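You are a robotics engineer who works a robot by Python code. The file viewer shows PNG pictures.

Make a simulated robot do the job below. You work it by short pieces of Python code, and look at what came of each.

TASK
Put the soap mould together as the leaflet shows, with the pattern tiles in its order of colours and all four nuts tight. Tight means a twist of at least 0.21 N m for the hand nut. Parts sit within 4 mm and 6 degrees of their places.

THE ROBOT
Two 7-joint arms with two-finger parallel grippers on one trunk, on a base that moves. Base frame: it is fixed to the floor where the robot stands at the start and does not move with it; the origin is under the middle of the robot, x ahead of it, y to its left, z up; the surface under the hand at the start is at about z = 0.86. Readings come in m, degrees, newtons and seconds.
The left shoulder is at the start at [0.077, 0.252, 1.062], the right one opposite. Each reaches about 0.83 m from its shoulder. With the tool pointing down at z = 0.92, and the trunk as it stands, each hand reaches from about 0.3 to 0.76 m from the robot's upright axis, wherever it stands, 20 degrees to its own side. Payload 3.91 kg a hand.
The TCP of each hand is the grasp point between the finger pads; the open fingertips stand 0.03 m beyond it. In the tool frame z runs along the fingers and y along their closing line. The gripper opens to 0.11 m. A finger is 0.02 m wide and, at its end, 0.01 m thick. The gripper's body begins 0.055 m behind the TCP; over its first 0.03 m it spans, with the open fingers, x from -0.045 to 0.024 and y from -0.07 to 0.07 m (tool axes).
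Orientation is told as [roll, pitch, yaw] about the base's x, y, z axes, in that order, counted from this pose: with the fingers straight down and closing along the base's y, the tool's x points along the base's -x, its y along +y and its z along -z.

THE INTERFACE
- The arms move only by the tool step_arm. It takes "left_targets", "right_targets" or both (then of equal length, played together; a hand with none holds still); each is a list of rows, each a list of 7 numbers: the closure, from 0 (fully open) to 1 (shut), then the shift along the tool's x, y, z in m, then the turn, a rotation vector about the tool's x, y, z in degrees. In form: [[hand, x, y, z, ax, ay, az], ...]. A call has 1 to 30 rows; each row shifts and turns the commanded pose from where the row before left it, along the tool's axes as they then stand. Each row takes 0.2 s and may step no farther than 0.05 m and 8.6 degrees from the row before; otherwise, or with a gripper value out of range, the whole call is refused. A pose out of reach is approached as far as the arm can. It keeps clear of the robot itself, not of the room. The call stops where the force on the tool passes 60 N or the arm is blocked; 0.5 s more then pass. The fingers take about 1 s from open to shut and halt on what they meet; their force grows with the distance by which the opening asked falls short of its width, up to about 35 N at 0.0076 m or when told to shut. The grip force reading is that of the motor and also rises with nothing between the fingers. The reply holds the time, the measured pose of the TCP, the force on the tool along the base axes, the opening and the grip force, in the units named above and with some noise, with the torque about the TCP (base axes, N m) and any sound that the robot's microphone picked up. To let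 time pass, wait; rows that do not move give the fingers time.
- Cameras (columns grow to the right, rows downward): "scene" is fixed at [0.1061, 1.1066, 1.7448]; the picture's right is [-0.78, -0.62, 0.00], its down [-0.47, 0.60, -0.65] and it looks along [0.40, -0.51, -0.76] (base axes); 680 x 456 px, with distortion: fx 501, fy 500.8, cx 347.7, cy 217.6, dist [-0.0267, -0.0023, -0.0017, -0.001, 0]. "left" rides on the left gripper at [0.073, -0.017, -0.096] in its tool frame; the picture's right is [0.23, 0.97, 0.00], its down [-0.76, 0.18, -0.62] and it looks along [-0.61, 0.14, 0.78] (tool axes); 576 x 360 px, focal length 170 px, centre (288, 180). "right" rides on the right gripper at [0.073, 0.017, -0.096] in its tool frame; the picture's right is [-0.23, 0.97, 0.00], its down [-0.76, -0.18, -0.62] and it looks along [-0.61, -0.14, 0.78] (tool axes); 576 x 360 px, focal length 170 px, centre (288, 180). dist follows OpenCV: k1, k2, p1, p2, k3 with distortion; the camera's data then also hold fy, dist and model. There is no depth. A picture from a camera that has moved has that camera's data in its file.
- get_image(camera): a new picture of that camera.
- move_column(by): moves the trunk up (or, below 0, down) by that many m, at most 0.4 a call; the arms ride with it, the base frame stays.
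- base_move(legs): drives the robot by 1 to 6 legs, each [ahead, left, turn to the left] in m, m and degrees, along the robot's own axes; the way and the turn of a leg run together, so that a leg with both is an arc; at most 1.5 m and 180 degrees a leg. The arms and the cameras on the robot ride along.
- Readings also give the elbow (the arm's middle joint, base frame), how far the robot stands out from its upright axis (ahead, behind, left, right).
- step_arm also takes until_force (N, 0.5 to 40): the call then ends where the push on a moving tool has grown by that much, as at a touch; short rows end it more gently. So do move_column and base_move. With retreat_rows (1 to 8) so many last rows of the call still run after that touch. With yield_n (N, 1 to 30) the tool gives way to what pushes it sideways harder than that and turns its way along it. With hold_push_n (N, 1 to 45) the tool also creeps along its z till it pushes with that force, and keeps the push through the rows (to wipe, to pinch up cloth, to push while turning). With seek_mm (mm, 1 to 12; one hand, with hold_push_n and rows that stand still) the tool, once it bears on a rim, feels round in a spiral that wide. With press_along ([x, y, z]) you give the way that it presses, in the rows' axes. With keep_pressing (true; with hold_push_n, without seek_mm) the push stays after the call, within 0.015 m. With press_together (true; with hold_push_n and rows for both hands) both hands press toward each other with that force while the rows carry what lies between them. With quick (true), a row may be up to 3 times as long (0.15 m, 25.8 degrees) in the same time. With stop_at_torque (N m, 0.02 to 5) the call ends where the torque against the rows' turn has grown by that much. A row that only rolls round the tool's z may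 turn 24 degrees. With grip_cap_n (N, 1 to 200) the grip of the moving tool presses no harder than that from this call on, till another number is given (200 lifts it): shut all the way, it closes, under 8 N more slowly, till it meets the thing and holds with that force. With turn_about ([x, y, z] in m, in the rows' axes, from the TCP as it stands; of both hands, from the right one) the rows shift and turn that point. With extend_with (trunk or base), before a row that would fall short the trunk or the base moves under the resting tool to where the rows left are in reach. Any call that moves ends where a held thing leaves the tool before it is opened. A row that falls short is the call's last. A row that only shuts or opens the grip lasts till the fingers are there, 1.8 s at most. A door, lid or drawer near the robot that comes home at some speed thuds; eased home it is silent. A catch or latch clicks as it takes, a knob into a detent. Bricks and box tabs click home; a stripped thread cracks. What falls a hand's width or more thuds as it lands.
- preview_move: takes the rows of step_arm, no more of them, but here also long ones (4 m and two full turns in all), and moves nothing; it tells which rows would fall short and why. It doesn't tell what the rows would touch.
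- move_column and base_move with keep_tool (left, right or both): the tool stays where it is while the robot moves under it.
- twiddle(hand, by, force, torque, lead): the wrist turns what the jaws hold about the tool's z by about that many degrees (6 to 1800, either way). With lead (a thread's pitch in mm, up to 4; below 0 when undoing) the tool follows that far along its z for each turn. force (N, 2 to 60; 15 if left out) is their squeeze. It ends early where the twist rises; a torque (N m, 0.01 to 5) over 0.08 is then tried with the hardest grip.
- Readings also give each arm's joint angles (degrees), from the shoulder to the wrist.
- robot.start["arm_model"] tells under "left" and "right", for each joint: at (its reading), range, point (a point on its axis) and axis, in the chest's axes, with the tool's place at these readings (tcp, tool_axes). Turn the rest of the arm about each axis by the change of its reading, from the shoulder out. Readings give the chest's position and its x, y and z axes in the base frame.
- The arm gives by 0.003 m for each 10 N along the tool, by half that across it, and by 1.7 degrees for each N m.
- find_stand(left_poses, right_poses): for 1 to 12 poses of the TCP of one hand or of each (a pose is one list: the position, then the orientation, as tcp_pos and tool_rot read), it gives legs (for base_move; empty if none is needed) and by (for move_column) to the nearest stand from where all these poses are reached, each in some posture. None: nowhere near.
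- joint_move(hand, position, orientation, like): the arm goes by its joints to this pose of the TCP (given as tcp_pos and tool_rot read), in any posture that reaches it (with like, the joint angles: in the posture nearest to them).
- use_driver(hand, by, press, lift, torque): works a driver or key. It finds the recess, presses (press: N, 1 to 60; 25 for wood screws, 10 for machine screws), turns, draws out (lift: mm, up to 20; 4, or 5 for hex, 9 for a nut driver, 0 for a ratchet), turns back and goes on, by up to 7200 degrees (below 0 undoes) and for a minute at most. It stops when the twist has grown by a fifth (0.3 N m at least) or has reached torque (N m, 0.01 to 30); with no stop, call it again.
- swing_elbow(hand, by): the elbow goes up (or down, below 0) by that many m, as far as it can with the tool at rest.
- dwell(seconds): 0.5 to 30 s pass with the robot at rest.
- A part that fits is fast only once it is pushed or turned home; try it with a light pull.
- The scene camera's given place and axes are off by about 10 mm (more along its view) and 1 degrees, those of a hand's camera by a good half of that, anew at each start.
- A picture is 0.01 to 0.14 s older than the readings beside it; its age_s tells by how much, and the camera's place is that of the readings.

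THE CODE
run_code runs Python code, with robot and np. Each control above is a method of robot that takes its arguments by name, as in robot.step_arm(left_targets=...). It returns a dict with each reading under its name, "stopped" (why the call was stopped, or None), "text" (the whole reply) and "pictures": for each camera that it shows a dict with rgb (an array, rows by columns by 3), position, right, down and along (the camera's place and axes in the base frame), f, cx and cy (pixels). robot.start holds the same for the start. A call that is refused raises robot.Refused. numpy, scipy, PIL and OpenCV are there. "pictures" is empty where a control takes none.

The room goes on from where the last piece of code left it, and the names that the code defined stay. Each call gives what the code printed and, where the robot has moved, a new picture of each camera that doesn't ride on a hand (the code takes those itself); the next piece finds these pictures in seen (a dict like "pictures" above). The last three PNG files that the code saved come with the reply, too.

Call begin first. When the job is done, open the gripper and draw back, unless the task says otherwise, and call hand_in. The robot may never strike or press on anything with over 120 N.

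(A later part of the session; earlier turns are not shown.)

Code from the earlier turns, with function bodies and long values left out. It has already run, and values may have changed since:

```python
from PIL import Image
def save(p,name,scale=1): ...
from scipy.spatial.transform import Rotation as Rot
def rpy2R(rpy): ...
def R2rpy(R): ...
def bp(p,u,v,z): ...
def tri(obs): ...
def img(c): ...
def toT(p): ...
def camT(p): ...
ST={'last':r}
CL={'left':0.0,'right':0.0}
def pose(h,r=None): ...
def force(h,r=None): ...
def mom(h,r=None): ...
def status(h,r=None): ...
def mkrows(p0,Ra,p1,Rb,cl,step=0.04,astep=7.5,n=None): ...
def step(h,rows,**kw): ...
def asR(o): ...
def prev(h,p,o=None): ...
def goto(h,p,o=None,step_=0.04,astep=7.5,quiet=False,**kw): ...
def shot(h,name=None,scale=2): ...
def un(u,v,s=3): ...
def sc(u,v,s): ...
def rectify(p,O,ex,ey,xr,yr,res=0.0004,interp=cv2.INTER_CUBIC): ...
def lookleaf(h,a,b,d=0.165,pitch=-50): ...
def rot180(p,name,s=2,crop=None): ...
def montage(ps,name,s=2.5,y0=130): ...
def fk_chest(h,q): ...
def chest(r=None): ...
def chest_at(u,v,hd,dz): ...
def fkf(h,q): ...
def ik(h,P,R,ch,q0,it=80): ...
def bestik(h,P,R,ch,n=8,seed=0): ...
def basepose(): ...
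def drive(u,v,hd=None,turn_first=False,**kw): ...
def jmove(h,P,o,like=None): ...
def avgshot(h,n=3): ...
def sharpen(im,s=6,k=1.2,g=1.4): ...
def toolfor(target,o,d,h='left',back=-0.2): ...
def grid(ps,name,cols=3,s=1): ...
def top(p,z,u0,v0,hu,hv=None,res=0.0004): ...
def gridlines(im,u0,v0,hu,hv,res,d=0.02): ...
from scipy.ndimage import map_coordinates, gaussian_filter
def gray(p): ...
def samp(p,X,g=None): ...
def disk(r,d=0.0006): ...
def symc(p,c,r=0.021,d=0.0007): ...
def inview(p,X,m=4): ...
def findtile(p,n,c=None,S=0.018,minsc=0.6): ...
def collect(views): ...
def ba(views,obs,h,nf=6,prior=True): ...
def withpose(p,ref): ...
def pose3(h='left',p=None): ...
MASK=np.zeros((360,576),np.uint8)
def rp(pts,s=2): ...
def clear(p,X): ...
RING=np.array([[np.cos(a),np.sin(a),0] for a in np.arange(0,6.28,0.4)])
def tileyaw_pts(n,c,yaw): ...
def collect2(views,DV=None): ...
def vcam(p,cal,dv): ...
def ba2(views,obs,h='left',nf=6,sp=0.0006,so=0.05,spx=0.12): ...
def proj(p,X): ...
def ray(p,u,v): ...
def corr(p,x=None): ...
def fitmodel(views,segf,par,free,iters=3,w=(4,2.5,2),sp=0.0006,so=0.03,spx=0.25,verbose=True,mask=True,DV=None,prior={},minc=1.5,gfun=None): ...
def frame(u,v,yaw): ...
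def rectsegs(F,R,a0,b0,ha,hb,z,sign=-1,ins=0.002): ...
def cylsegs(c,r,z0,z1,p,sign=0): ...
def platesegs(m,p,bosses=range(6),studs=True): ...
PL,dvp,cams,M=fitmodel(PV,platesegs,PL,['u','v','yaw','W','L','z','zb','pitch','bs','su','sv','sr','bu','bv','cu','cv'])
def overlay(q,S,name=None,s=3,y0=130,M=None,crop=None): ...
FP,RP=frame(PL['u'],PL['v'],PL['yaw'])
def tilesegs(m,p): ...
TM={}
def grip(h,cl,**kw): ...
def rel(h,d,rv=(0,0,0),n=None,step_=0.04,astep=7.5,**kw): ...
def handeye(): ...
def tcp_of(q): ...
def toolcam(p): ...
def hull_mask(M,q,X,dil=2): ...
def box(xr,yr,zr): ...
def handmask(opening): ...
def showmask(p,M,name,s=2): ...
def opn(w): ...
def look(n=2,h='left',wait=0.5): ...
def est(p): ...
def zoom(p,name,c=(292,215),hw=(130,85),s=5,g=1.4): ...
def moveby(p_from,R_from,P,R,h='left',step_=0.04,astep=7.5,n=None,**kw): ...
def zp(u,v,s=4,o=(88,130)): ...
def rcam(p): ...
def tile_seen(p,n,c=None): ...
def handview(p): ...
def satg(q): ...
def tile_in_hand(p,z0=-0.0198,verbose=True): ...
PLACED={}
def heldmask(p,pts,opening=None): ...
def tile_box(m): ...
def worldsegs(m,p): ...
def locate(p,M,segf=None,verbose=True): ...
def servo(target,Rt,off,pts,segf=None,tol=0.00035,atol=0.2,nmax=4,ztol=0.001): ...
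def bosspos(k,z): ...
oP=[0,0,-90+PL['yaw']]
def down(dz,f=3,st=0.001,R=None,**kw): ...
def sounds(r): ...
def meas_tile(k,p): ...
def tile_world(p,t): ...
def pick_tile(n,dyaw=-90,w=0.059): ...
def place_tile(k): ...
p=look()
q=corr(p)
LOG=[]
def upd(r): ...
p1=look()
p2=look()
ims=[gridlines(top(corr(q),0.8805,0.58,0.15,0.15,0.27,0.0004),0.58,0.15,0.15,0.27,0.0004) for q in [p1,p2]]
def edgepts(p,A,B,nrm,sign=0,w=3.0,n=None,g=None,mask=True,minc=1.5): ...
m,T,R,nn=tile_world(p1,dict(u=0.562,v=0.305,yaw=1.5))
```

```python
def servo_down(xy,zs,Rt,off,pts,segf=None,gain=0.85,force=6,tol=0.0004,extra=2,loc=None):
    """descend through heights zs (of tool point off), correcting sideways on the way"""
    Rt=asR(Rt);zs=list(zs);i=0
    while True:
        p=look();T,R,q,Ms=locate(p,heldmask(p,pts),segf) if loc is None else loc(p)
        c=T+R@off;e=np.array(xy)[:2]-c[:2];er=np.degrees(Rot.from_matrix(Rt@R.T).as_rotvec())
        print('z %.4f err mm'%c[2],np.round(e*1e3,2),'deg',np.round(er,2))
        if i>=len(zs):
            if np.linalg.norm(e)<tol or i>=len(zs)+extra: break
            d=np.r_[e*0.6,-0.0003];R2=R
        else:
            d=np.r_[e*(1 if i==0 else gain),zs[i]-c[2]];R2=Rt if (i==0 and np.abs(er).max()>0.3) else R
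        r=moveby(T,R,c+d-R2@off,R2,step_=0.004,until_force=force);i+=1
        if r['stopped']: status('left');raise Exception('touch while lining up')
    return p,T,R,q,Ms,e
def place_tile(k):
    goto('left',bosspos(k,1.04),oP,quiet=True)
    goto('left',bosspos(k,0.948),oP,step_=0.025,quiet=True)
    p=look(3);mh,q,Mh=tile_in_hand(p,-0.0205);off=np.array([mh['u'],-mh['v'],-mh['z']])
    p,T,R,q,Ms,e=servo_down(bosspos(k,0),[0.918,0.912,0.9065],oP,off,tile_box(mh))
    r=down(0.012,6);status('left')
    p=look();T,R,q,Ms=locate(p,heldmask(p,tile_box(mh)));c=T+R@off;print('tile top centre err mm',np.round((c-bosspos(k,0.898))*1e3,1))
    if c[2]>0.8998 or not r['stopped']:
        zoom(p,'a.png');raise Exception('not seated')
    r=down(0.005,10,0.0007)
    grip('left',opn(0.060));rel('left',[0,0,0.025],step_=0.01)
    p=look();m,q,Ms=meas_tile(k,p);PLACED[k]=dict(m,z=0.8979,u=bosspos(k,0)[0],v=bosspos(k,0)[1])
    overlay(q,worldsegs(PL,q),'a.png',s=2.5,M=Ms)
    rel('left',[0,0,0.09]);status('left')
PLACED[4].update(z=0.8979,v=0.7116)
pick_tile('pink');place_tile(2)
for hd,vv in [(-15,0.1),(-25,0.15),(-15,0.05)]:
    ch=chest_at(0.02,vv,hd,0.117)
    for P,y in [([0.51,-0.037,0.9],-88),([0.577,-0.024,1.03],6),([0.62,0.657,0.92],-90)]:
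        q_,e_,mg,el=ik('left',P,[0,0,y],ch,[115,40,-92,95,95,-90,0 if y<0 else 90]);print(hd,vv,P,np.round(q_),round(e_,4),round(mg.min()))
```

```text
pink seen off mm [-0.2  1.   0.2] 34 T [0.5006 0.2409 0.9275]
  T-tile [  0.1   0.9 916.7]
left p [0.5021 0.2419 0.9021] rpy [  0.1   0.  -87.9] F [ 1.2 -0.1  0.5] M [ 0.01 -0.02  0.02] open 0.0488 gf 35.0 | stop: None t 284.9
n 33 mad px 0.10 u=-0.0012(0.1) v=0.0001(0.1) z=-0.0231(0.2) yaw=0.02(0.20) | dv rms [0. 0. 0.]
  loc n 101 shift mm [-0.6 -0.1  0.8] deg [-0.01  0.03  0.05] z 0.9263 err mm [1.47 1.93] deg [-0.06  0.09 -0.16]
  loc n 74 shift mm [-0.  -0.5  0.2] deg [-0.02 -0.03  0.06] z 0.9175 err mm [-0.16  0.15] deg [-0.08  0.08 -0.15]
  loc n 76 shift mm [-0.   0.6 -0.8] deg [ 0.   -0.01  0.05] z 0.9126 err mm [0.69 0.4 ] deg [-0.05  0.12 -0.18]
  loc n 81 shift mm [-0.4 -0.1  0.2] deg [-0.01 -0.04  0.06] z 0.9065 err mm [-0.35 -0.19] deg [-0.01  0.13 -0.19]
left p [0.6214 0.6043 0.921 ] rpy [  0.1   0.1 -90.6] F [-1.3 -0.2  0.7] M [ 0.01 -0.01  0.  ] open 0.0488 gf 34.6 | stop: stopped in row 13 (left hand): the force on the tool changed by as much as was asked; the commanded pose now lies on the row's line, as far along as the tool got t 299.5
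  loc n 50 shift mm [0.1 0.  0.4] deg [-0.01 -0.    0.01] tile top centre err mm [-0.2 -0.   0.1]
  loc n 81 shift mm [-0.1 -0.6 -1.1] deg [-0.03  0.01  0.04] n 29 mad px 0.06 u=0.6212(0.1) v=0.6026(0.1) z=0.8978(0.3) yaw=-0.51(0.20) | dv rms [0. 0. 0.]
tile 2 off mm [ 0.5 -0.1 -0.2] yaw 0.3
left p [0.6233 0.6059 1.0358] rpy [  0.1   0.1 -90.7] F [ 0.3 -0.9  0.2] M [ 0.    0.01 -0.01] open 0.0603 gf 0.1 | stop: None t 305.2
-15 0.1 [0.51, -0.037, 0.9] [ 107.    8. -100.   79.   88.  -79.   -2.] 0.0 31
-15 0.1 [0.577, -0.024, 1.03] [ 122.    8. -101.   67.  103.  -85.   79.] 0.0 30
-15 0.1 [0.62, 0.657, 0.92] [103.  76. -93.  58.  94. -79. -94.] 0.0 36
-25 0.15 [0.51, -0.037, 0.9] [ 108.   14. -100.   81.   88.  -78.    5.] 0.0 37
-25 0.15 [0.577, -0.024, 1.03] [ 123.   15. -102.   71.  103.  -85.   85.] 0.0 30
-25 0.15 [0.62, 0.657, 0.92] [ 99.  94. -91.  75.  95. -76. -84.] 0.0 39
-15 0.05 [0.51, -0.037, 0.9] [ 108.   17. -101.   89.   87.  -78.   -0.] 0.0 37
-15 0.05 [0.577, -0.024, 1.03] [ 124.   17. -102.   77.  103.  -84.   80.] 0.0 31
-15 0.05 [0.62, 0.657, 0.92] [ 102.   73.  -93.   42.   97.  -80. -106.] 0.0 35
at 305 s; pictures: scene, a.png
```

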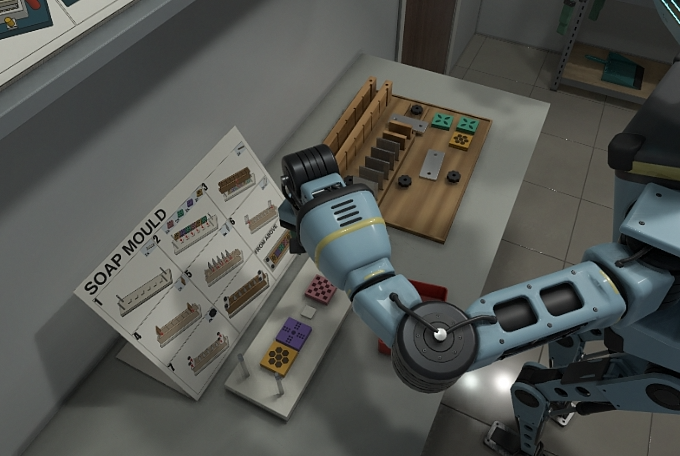

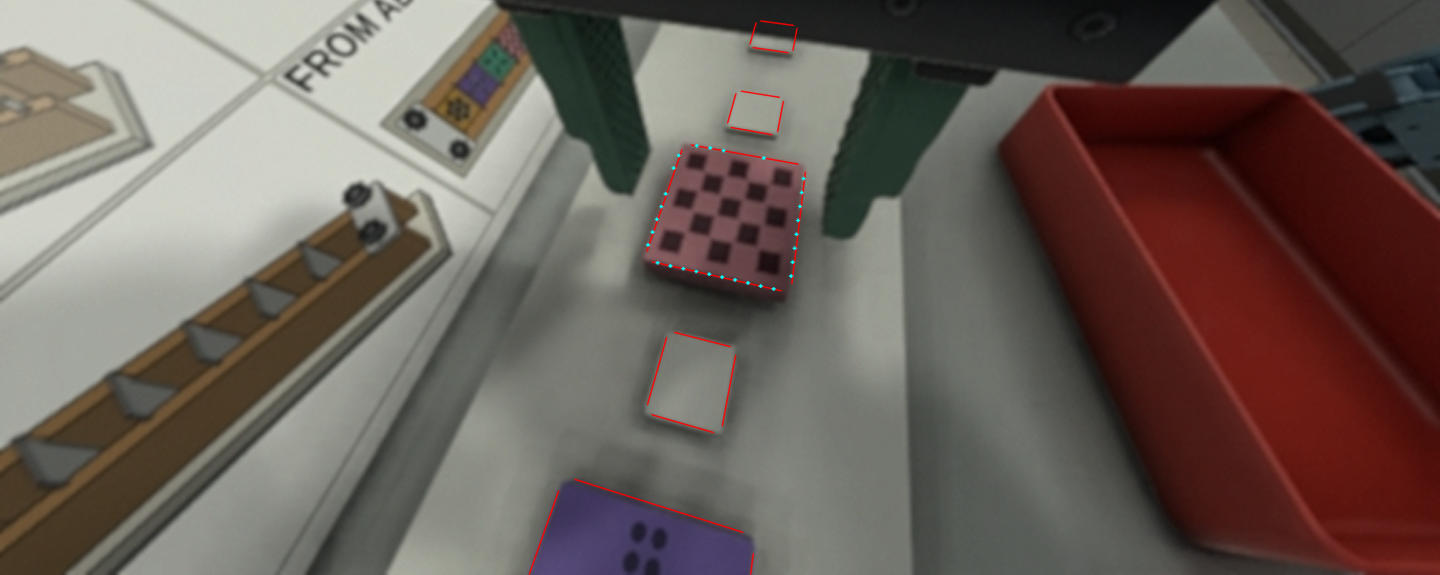

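```python
drive(0.02,0.11,-15)
print(prev('left',[0.577,-0.024,1.03],[0,0,6])['text'])
goto('left',[0.56,0.2,1.04],[0,0,-30],quiet=True)
pick_tile('g1',0)
goto('left',[0.57,0.25,1.04],[0,0,-50],quiet=True)
place_tile(3)
```

```text
base [  0.021   0.112 -15.1  ] None dt 2.1 [0.563, 0.28, 0.609, 0.625]
every row is in reach
g1 seen off mm [-0.1 -1.3 -0.4] 32 T [ 0.5761 -0.0234  0.9279]
  T-tile [  0.6  -0.7 917.1]
left p [ 0.5779 -0.0243  0.9003] rpy [-0.   0.1  6.3] F [-0.4  0.1  0.1] M [ 0.02  0.01 -0.02] open 0.049 gf 34.7 | stop: None t 316.7
n 36 mad px 0.26 u=-0.0001(0.1) v=0.0007(0.1) z=-0.0208(0.3) yaw=-0.16(0.21) | dv rms [0. 0. 0.]
  loc n 124 shift mm [-0.1 -0.8  1.5] deg [-0.04  0.03 -0.03] z 0.9280 err mm [0.37 0.47] deg [-0.14 -0.01 -0.03]
  loc n 138 shift mm [-0.5 -1.1  2.2] deg [-0.09  0.04 -0.02] z 0.9179 err mm [1.57 0.06] deg [-0.04 -0.    0.01]
  loc n 125 shift mm [ 0.1 -0.9  1.1] deg [-0.07  0.04 -0.02] z 0.9120 err mm [0.15 0.5 ] deg [-0.09 -0.   -0.01]
  loc n 108 shift mm [-0.3 -0.5  0.9] deg [-0.05  0.07 -0.01] z 0.9074 err mm [ 0.17 -1.04] deg [-0.09  0.01  0.01]
  loc n 132 shift mm [-0.2 -0.7  1.1] deg [-0.08  0.07 -0.05] z 0.9062 err mm [-0.3   1.44] deg [-0.12  0.03 -0.  ]
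  loc n 130 shift mm [ 0.4 -0.7 -0.1] deg [-0.03  0.05 -0.05] z 0.9072 err mm [0.18 0.39] deg [-0.    0.09 -0.01]
left p [0.6221 0.6576 0.9205] rpy [  0.2   0.2 -90.7] F [ 0.2 -0.  -0.1] M [-0.02  0.04  0.03] open 0.049 gf 35.0 | stop: stopped in row 12 (left hand): the force on the tool changed by as much as was asked; the commanded pose now lies on the row's line, as far along as the tool got t 335.4
  loc n 134 shift mm [ 0.7 -0.5  0.9] deg [-0.06  0.02 -0.03] tile top centre err mm [-0.2 -0.3  2.1]
Traceback (most recent call last):
  File "code49", line 7, in <module>
    place_tile(3)
    ~~~~~~~~~~^^^
  File "code48", line 25, in place_tile
    zoom(p,'a.png');raise Exception('not seated')
                    ^^^^^^^^^^^^^^^^^^^^^^^^^^^^^
Exception: not seated
at 336 s; pictures: scene, a.png
```

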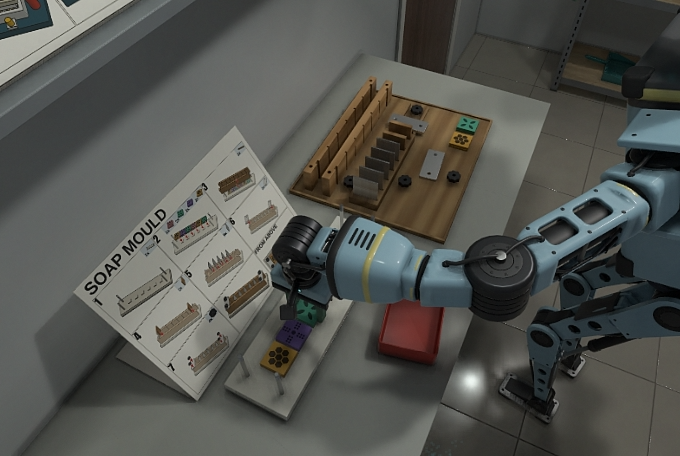

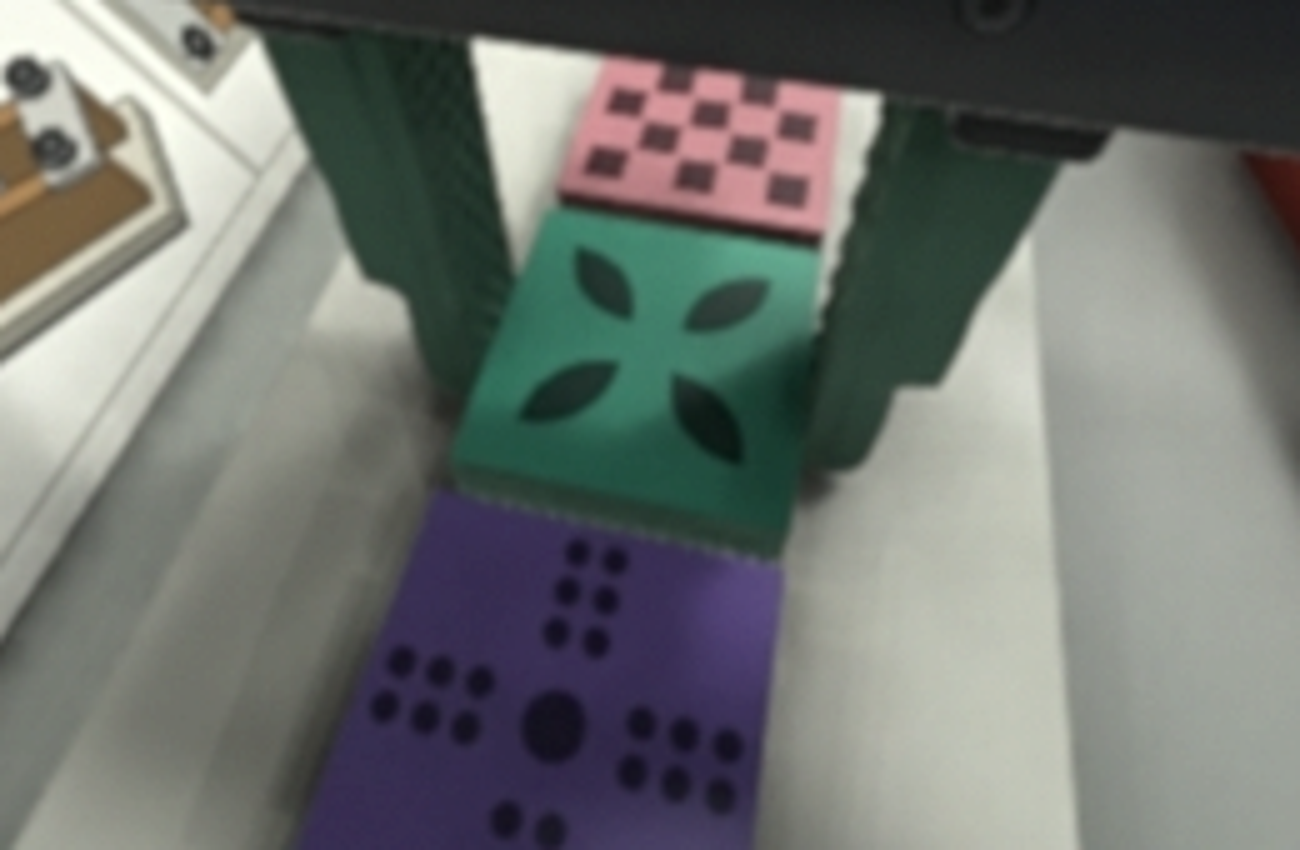

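```python
r=down(0.006,10,0.0007);status('left')
p=look(3);T,R,q,Ms=locate(p,heldmask(p,None));print(T)
def patfit(q,n,c,yaw):
    P,r=tileyaw_pts(n,c,yaw);R0_={'p':0.0240 if n=='pink' else 0.01539,'g':0.01479,'y':0.01383}[n[0]]
    out=[]
    for x in P:
        x=c+(x-c)*R0_/np.linalg.norm(x-c)
        if not inview(q,x+r*RING,1): return None
        out.append(symc(q,x,r,0.0005)[0])
    out=np.array(out);ce=out.mean(0);rad=np.linalg.norm(out-ce,axis=1).mean();s=R0_/rad
    return q['position']+(ce-q['position'])*s
for it in range(2):
    print('green',patfit(q,'g1',bosspos(3,0.898),PL['yaw'])-bosspos(3,0.898))
print('purple',patfit(q,'purple',bosspos(4,0.898),PL['yaw'])-bosspos(4,0.898))
```

```text
left p [0.6224 0.6578 0.9205] rpy [  0.    0.1 -90.8] F [-1.3 -0.8  1.3] M [-0.04  0.06 -0.01] open 0.049 gf 35.1 | stop: stopped in row 8 (left hand): the force on the tool changed by as much as was asked; the commanded pose now lies on the row's line, as far along as the tool got t 338.1
  loc n 157 shift mm [ 0.6 -0.5  0.9] deg [-0.03  0.05 -0.05] [0.6221 0.6572 0.9207]
green [0.0004 0.0003 0.0025]
green [0.0004 0.0003 0.0025]
purple [ 0.0005 -0.0002  0.0021]
at 339 s; pictures: scene
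```

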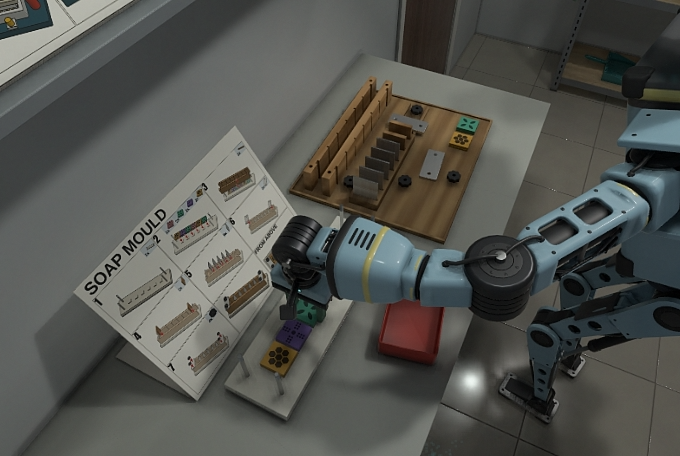

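```python
grip('left',opn(0.060));rel('left',[0,0,0.025],step_=0.01);rel('left',[0,0,0.06])
PLACED[3]=dict(u=bosspos(3,0)[0],v=bosspos(3,0)[1],z=0.8979,yaw=PL['yaw'],s=0.0502)
CL['left']=0
def survey(plan,n=2):
    out=[]
    for T,o in plan:
        t=prev('left',T,o)['text']
        if 'every' not in t: print(o,T,t[:200]);continue
        goto('left',T,o,quiet=True);out.append(look(n))
    return out
SV=survey([([0.62,0.62,1.01],[0,0,-90]),([0.62,0.70,1.02],[0,0,-90]),([0.60,0.68,1.02],[0,0,-30]),([0.61,0.66,1.01],[0,0,0]),([0.60,0.58,1.01],[0,0,10]),([0.61,0.60,1.02],[0,0,60])])
def tiles_tri(SV,ks):
    pl=dict(PL);occ={}
    cams=[]
    for p in SV:
        M=MASK.copy()
        for k in ks: hull_mask(M,corr(p),bosspos(k,0.898)+box([-0.025,0.025],[-0.025,0.025],[-0.0125,0.003]),2)
        T,R,q,Ms=locate(p,M,lambda m,p:platesegs(m,p,[k for k in range(6) if k not in ks]),verbose=False);cams.append(q)
    res={}
    for k in ks:
        ob=[]
        for q in cams:
            c=bosspos(k,0.898)
            if not clear(q,c+0.021*RING): continue
            cc,e=symc(q,c,0.019)
            if e<0.5: ob.append((q,*proj(q,cc)[0]))
        if len(ob)<2: print(k,'few');continue
        X,r=tri(ob);res[k]=X;print(k,len(ob),'off mm',np.round(RP.T@(X-bosspos(k,0.898))*1e3,2),'res',np.abs(r).max())
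    return res,cams
res,cams=tiles_tri(SV,[2,3,4,5])
Image.fromarray(sharpen(top(cams[3],0.898,0.62,0.66,0.07,0.2,0.00025),4,0.7,1.4)).save('a.png')
```

```text
2 6 off mm [0.4  0.36 1.28] res 0.4
3 6 off mm [0.79 0.79 1.29] res 0.5
4 4 off mm [0.68 0.77 1.68] res 0.3
5 3 off mm [-0.31  0.67  1.45] res 0.2
at 353 s; pictures: scene, a.png
```

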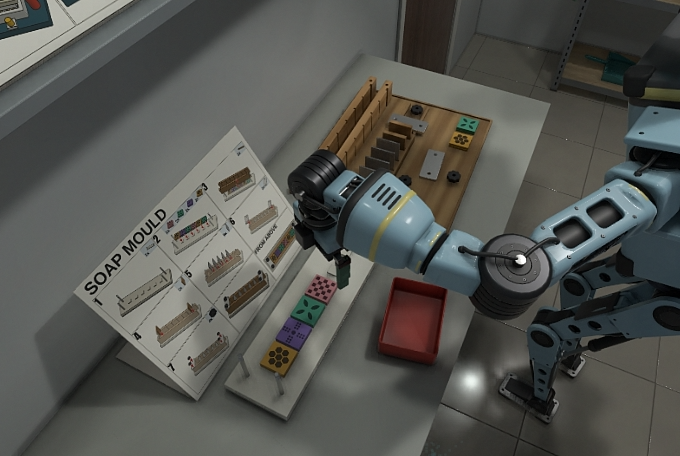

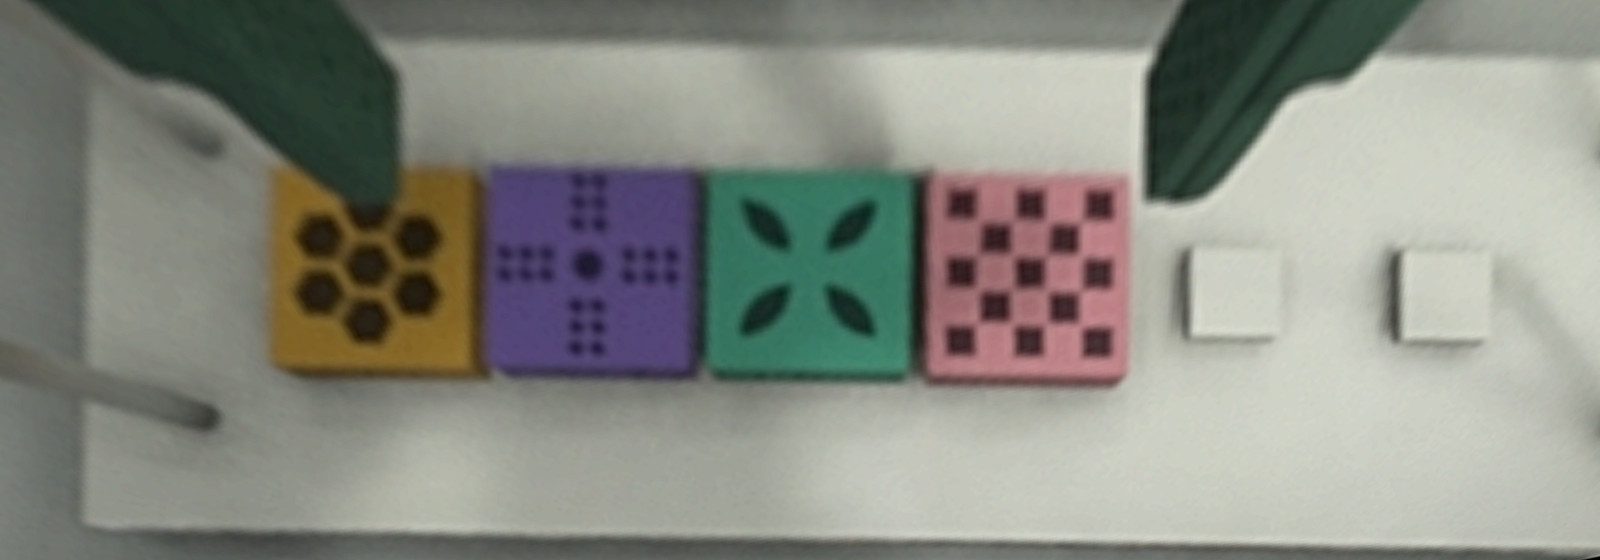

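```python
ZT=0.8995
for k,X in res.items(): PLACED[k]=dict(u=X[0],v=X[1],z=ZT,yaw=PL['yaw']+0.1,s=0.0502)
def place_tile(k):
    goto('left',bosspos(k,1.04),oP,quiet=True)
    goto('left',bosspos(k,0.948),oP,step_=0.025,quiet=True)
    p=look(3);mh,q,Mh=tile_in_hand(p,-0.0200);hv=handview(p)
    c,e=symc(hv,[mh['u'],mh['v'],-0.0200],0.018);print('pattern centre',c,e)
    off=np.array([c[0],-c[1],0.020])
    p,T,R,q,Ms,e=servo_down(bosspos(k,0)+[0.0002,0.0002,0],[0.919,0.913,0.9075],oP,off,tile_box(mh),tol=0.0006)
    r=down(0.012,6);status('left')
    p=look();T,R,q,Ms=locate(p,heldmask(p,tile_box(mh)));c=T+R@off;print('tile top centre err mm',np.round((c-bosspos(k,ZT))*1e3,1))
    if c[2]>ZT+0.002 or not r['stopped']:
        zoom(p,'a.png');raise Exception('not seated')
    r=down(0.005,10,0.0007)
    grip('left',opn(0.060));rel('left',[0,0,0.025],step_=0.01)
    PLACED[k]=dict(yaw=PL['yaw'],s=0.0502,z=ZT,u=c[0],v=c[1])
    rel('left',[0,0,0.09]);status('left')
goto('left',[0.56,0.3,1.04],[0,0,-40],quiet=True)
pick_tile('y2');place_tile(1)
pick_tile('g2');place_tile(0)
```

```text
y2 seen off mm [-0.1 -0.8  0.1] 33 T [0.5081 0.0311 0.9283]
  T-tile [ -0.4  -1.  917.3]
left p [0.5079 0.0332 0.9002] rpy [ -0.1  -0.3 -88.5] F [0.1 0.2 0. ] M [-0.02 -0.03  0.01] open 0.0489 gf 35.3 | stop: None t 363.5
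n 32 mad px 0.17 u=-0.0016(0.1) v=-0.0000(0.1) z=-0.0224(0.2) yaw=0.14(0.22) | dv rms [0. 0. 0.]
pattern centre [-0.0005  0.0003 -0.02  ] 0.39210264316203214
  loc n 62 shift mm [-0.5  0.2  0.9] deg [ 0.01  0.   -0.02] z 0.9313 err mm [0.2  0.81] deg [ 0.21 -0.16  0.04]
  loc n 68 shift mm [0.  0.1 1. ] deg [ 0.02 -0.01 -0.02] z 0.9187 err mm [-0.17  0.69] deg [ 0.2  -0.16  0.02]
  loc n 63 shift mm [0.3 0.  1.3] deg [ 0.04 -0.01 -0.04] z 0.9132 err mm [ 0.71 -0.1 ] deg [ 0.16 -0.14 -0.06]
  loc n 72 shift mm [-0.1  0.1  1. ] deg [ 0.02 -0.01  0.  ] z 0.9071 err mm [0.37 0.08] deg [ 0.18 -0.23  0.03]
left p [0.6209 0.5485 0.9195] rpy [ -0.3  -0.2 -90.9] F [0.2 0.6 0.4] M [-0.01 -0.01 -0.03] open 0.0489 gf 35.1 | stop: stopped in row 12 (left hand): the force on the tool changed by as much as was asked; the commanded pose now lies on the row's line, as far along as the tool got t 378.5
  loc n 79 shift mm [-0.3  0.4  1. ] deg [ 0.05 -0.01 -0.  ] tile top centre err mm [-0.   0.3  1.3]
left p [0.6189 0.5481 1.0338] rpy [  0.   -0.2 -90.6] F [-0.1 -0.3  0.4] M [ 0.01 -0.    0.01] open 0.0602 gf 0.0 | stop: None t 384.0
g2 seen off mm [ 0.5 -0.8 -0.1] 34 T [ 0.5079 -0.0347  0.9296]
  T-tile [  1.2  -0.7 917. ]
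left p [ 0.5094 -0.0371  0.9003] rpy [  0.   0. -88.] F [-0.3 -0.6 -0.7] M [ 0.01  0.02 -0.02] open 0.0492 gf 35.3 | stop: None t 393.3
n 33 mad px 0.15 u=-0.0010(0.1) v=0.0001(0.1) z=-0.0227(0.2) yaw=0.21(0.20) | dv rms [0. 0. 0.]
pattern centre [ 0.0002  0.0003 -0.02  ] 0.3616721617680149
  loc n 81 shift mm [-0.1  1.2  1. ] deg [ 0.1  -0.01 -0.03] z 0.9279 err mm [3.24 1.06] deg [-0.07 -0.2   0.38]
  loc n 75 shift mm [-0.8 -0.1  1.8] deg [ 0.06  0.   -0.01] z 0.9193 err mm [-0.11 -1.56] deg [-0.31  0.2  -0.06]
  loc n 78 shift mm [-1.4 -0.2  0.5] deg [ 0.1   0.02 -0.03] z 0.9129 err mm [ 0.16 -0.08] deg [ 0.07  0.37 -0.1 ]
  loc n 66 shift mm [-0.6  0.7  1.5] deg [ 0.09 -0.01 -0.  ] z 0.9075 err mm [0.06 0.02] deg [ 0.09  0.3  -0.12]
left p [0.6198 0.4925 0.9205] rpy [  0.1   0.1 -90.8] F [-2.2  2.4  0.6] M [ 0.05  0.04 -0.05] open 0.0492 gf 35.0 | stop: stopped in row 11 (left hand): the force on the tool changed by as much as was asked; the commanded pose now lies on the row's line, as far along as the tool got t 408.3
  loc n 55 shift mm [-0.6  0.9  1.2] deg [0.01 0.01 0.04] tile top centre err mm [-0.2  0.9  2.4]
Traceback (most recent call last):
  File "code52", line 21, in <module>
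    pick_tile('g2');place_tile(0)
                    ~~~~~~~~~~^^^
  File "code52", line 14, in place_tile
    zoom(p,'a.png');raise Exception('not seated')
                    ^^^^^^^^^^^^^^^^^^^^^^^^^^^^^
Exception: not seated
at 409 s; pictures: scene, a.png
```

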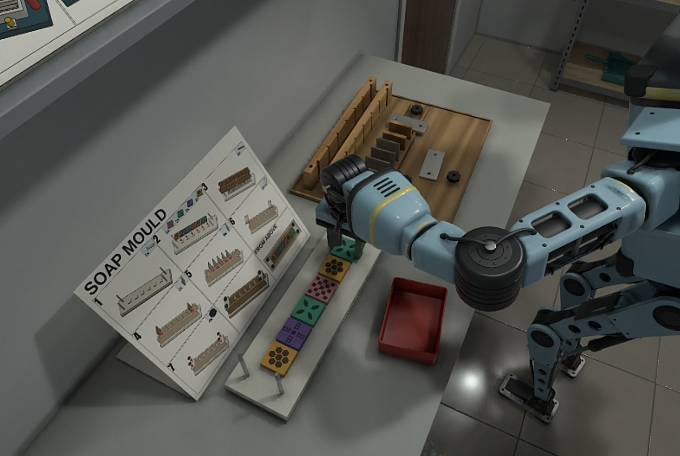

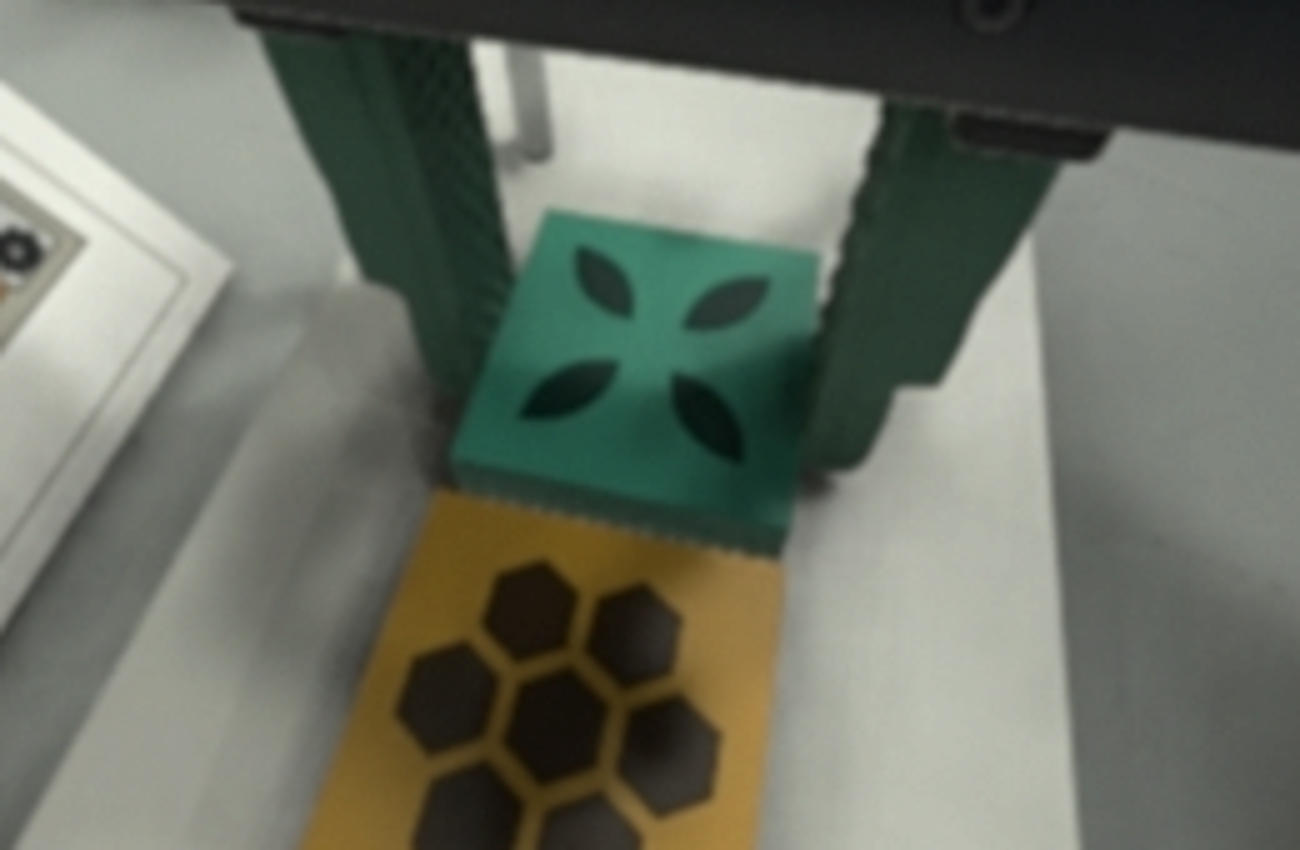

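```python
r=down(0.006,10,0.0007);status('left')
grip('left',opn(0.060));rel('left',[0,0,0.025],step_=0.01);rel('left',[0,0,0.075]);CL['left']=0
SV2=survey([([0.62,0.48,1.02],[0,0,-90]),([0.62,0.56,1.01],[0,0,-90]),([0.62,0.66,1.01],[0,0,-90]),([0.60,0.68,1.02],[0,0,-30]),([0.61,0.66,1.01],[0,0,0]),([0.61,0.56,1.01],[0,0,0]),([0.61,0.49,1.02],[0,0,0]),([0.61,0.52,1.02],[0,0,60]),([0.61,0.60,1.02],[0,0,80])])
res,cams=tiles_tri(SV2,range(6))
Image.fromarray(np.vstack([sharpen(top(cams[i],0.898,0.62,0.63,0.07,0.23,0.0003),4,0.7,1.4) for i in (4,5)])).save('a.png')
```

```text
left p [0.6198 0.4924 0.9205] rpy [  0.1   0.1 -90.8] F [-1.5  2.4  0.4] M [ 0.06  0.07 -0.03] open 0.0492 gf 34.9 | stop: stopped in row 8 (left hand): the force on the tool changed by as much as was asked; the commanded pose now lies on the row's line, as far along as the tool got t 411.0
0 6 off mm [ 0.71 -0.44  1.24] res 0.2
1 8 off mm [ 0.61 -0.38  1.57] res 0.3
2 7 off mm [0.34 0.31 1.45] res 0.4
3 6 off mm [0.72 0.66 1.4 ] res 0.5
4 6 off mm [0.75 0.56 1.53] res 0.5
5 3 off mm [0.1  1.03 0.82] res 0.1
at 429 s; pictures: scene, a.png
```

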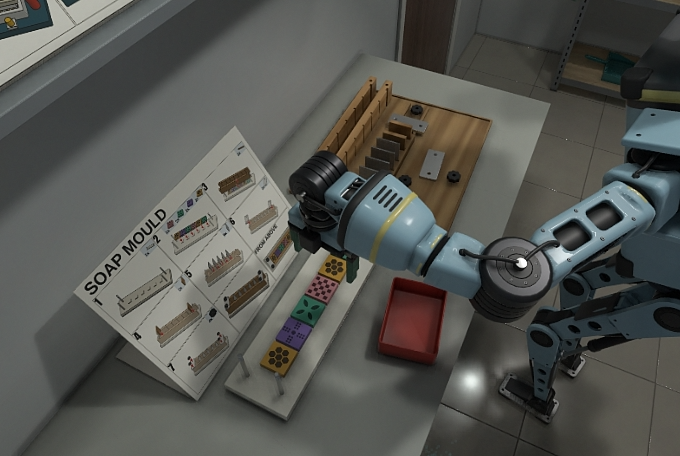

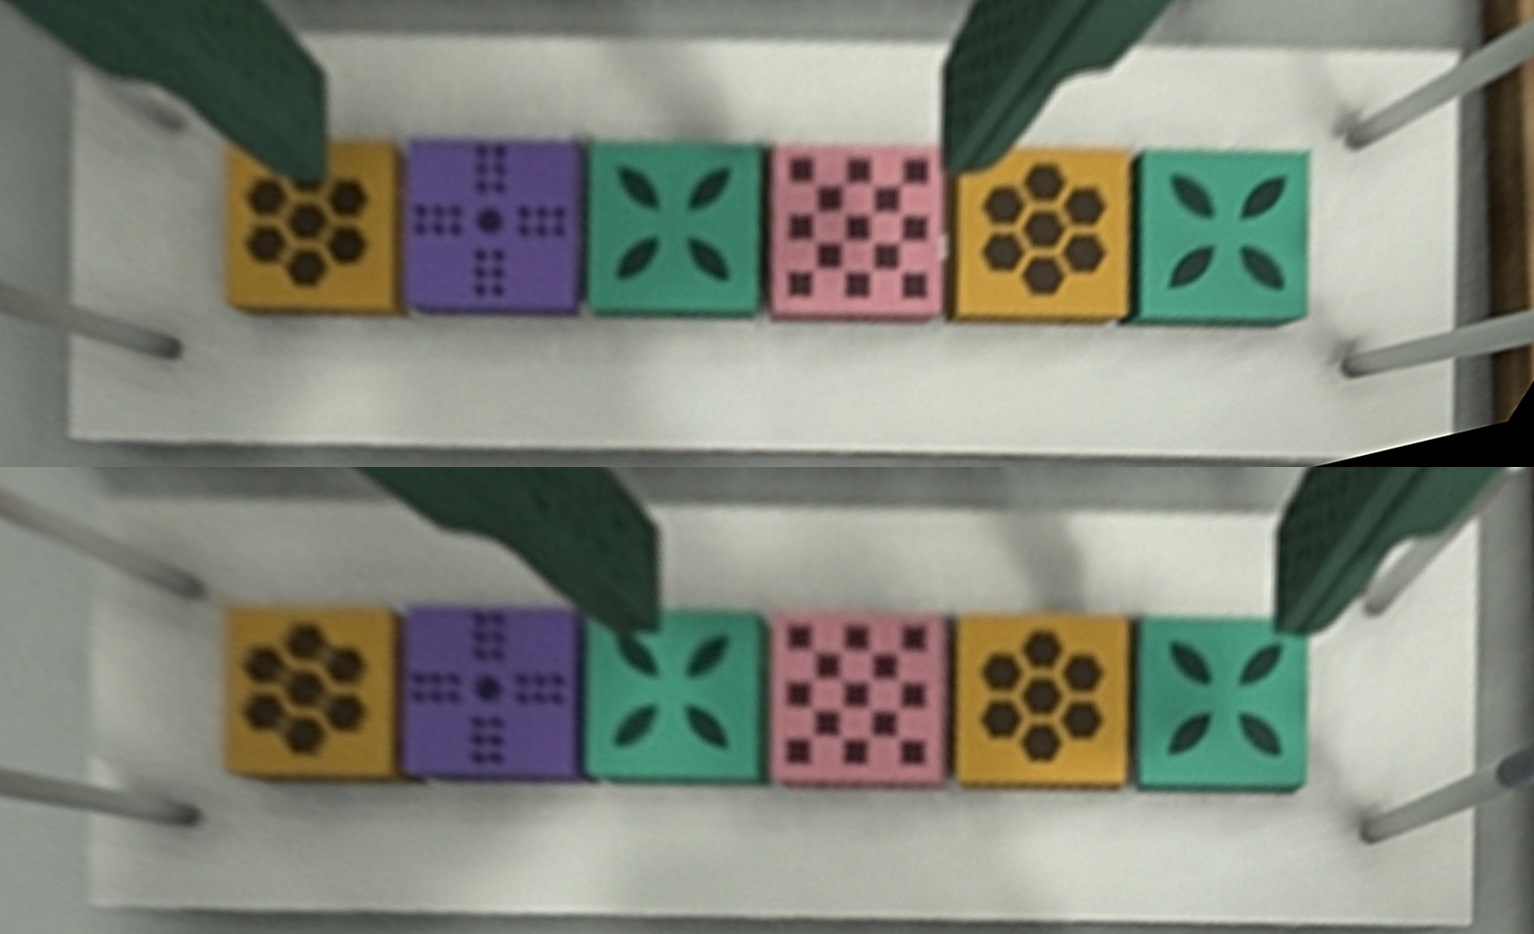

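```python
for k,X in res.items(): PLACED[k]=dict(u=X[0],v=X[1],z=0.8985,yaw=PL['yaw'],s=0.0502)
goto('left',[0.58,0.40,1.05],[0,0,0],quiet=True)
drive(0.02,0.03,-30,turn_first=True)
status('left');status('right')
WV=survey([([0.72,0.30,1.03],[0,0,0]),([0.76,0.27,1.02],[0,0,0]),([0.76,0.14,1.02],[0,0,0]),([0.75,0.02,1.03],[0,0,0]),([0.75,-0.03,1.02],[0,0,-80]),([0.75,0.10,1.02],[0,0,-88]),([0.75,0.22,1.02],[0,0,-88]),([0.75,0.31,1.02],[0,0,-88]),([0.76,0.20,1.03],[0,0,-150])],3)
grid(WV,'a.png')
```

```text
base [  0.023   0.028 -29.3  ] None dt 2.7 [0.514, 0.28, 0.625, 0.623]
left p [0.6341 0.1718 1.0528] rpy [ -0.   -0.1 -14.5] F [ 0.3 -0.9 -0.2] M [-0.01 -0.03  0.  ] open 0.1095 gf 0.1 | stop: None t 434.3
right p [ 0.1937 -0.5499  1.1493] rpy [ -0.1   0.  -44.5] F [-0.9  0.5 -0.2] M [-0.03 -0.03  0.  ] open 0.1101 gf 0.2 | stop: None t 434.3
at 452 s; pictures: scene, a.png
```

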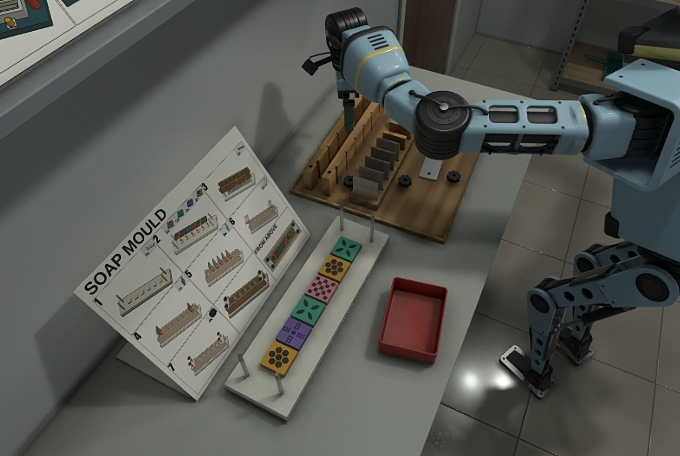

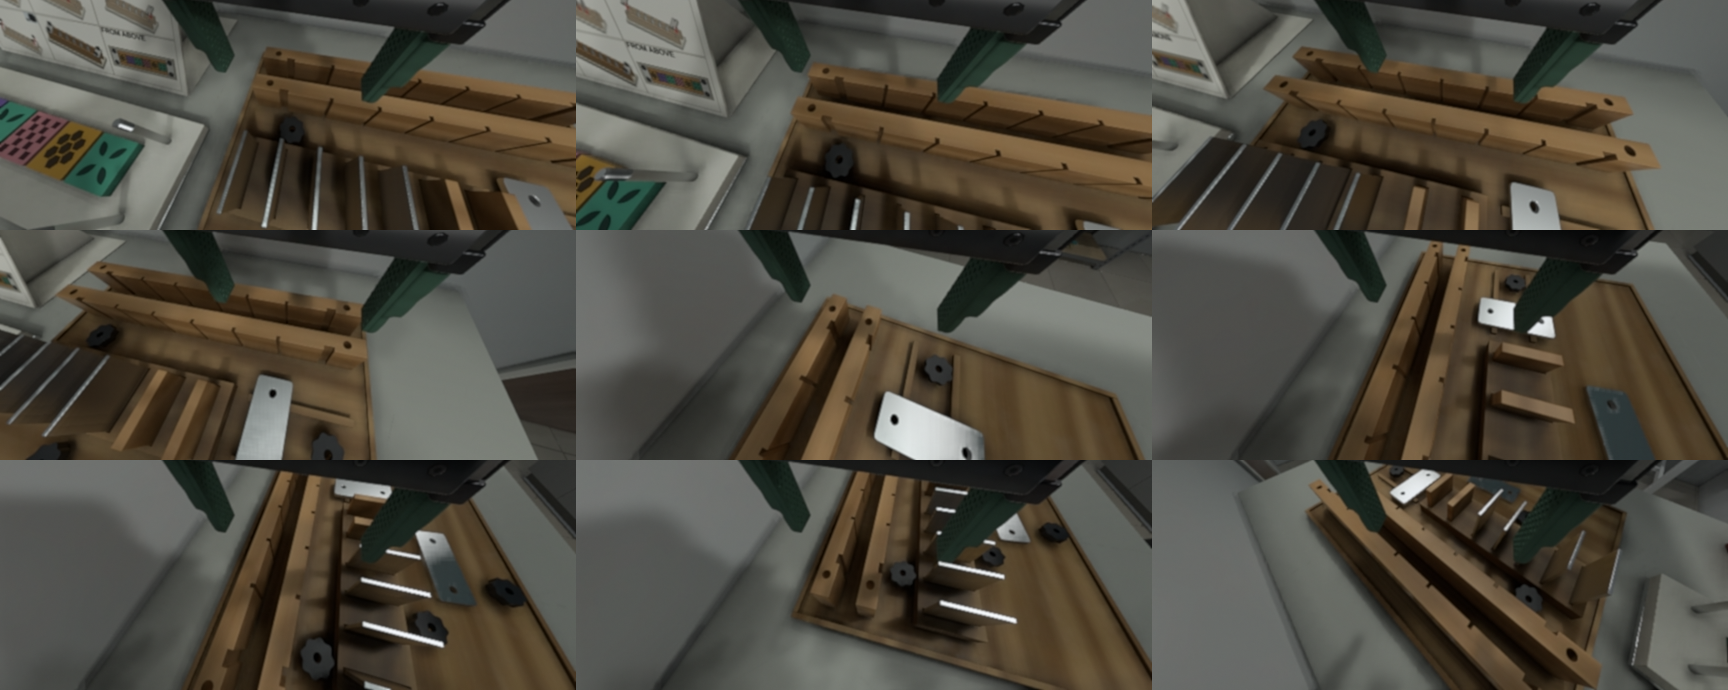

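```python
ims=[gridlines(sharpen(top(corr(WV[i]),0.923,0.765,0.145,0.05,0.23,0.00028),4,0.7,1.6),0.765,0.145,0.05,0.23,0.00028) for i in (2,3,6,8)]
Image.fromarray(np.vstack(ims)).save('a.png')
```

```text
at 452 s; pictures: a.png
```

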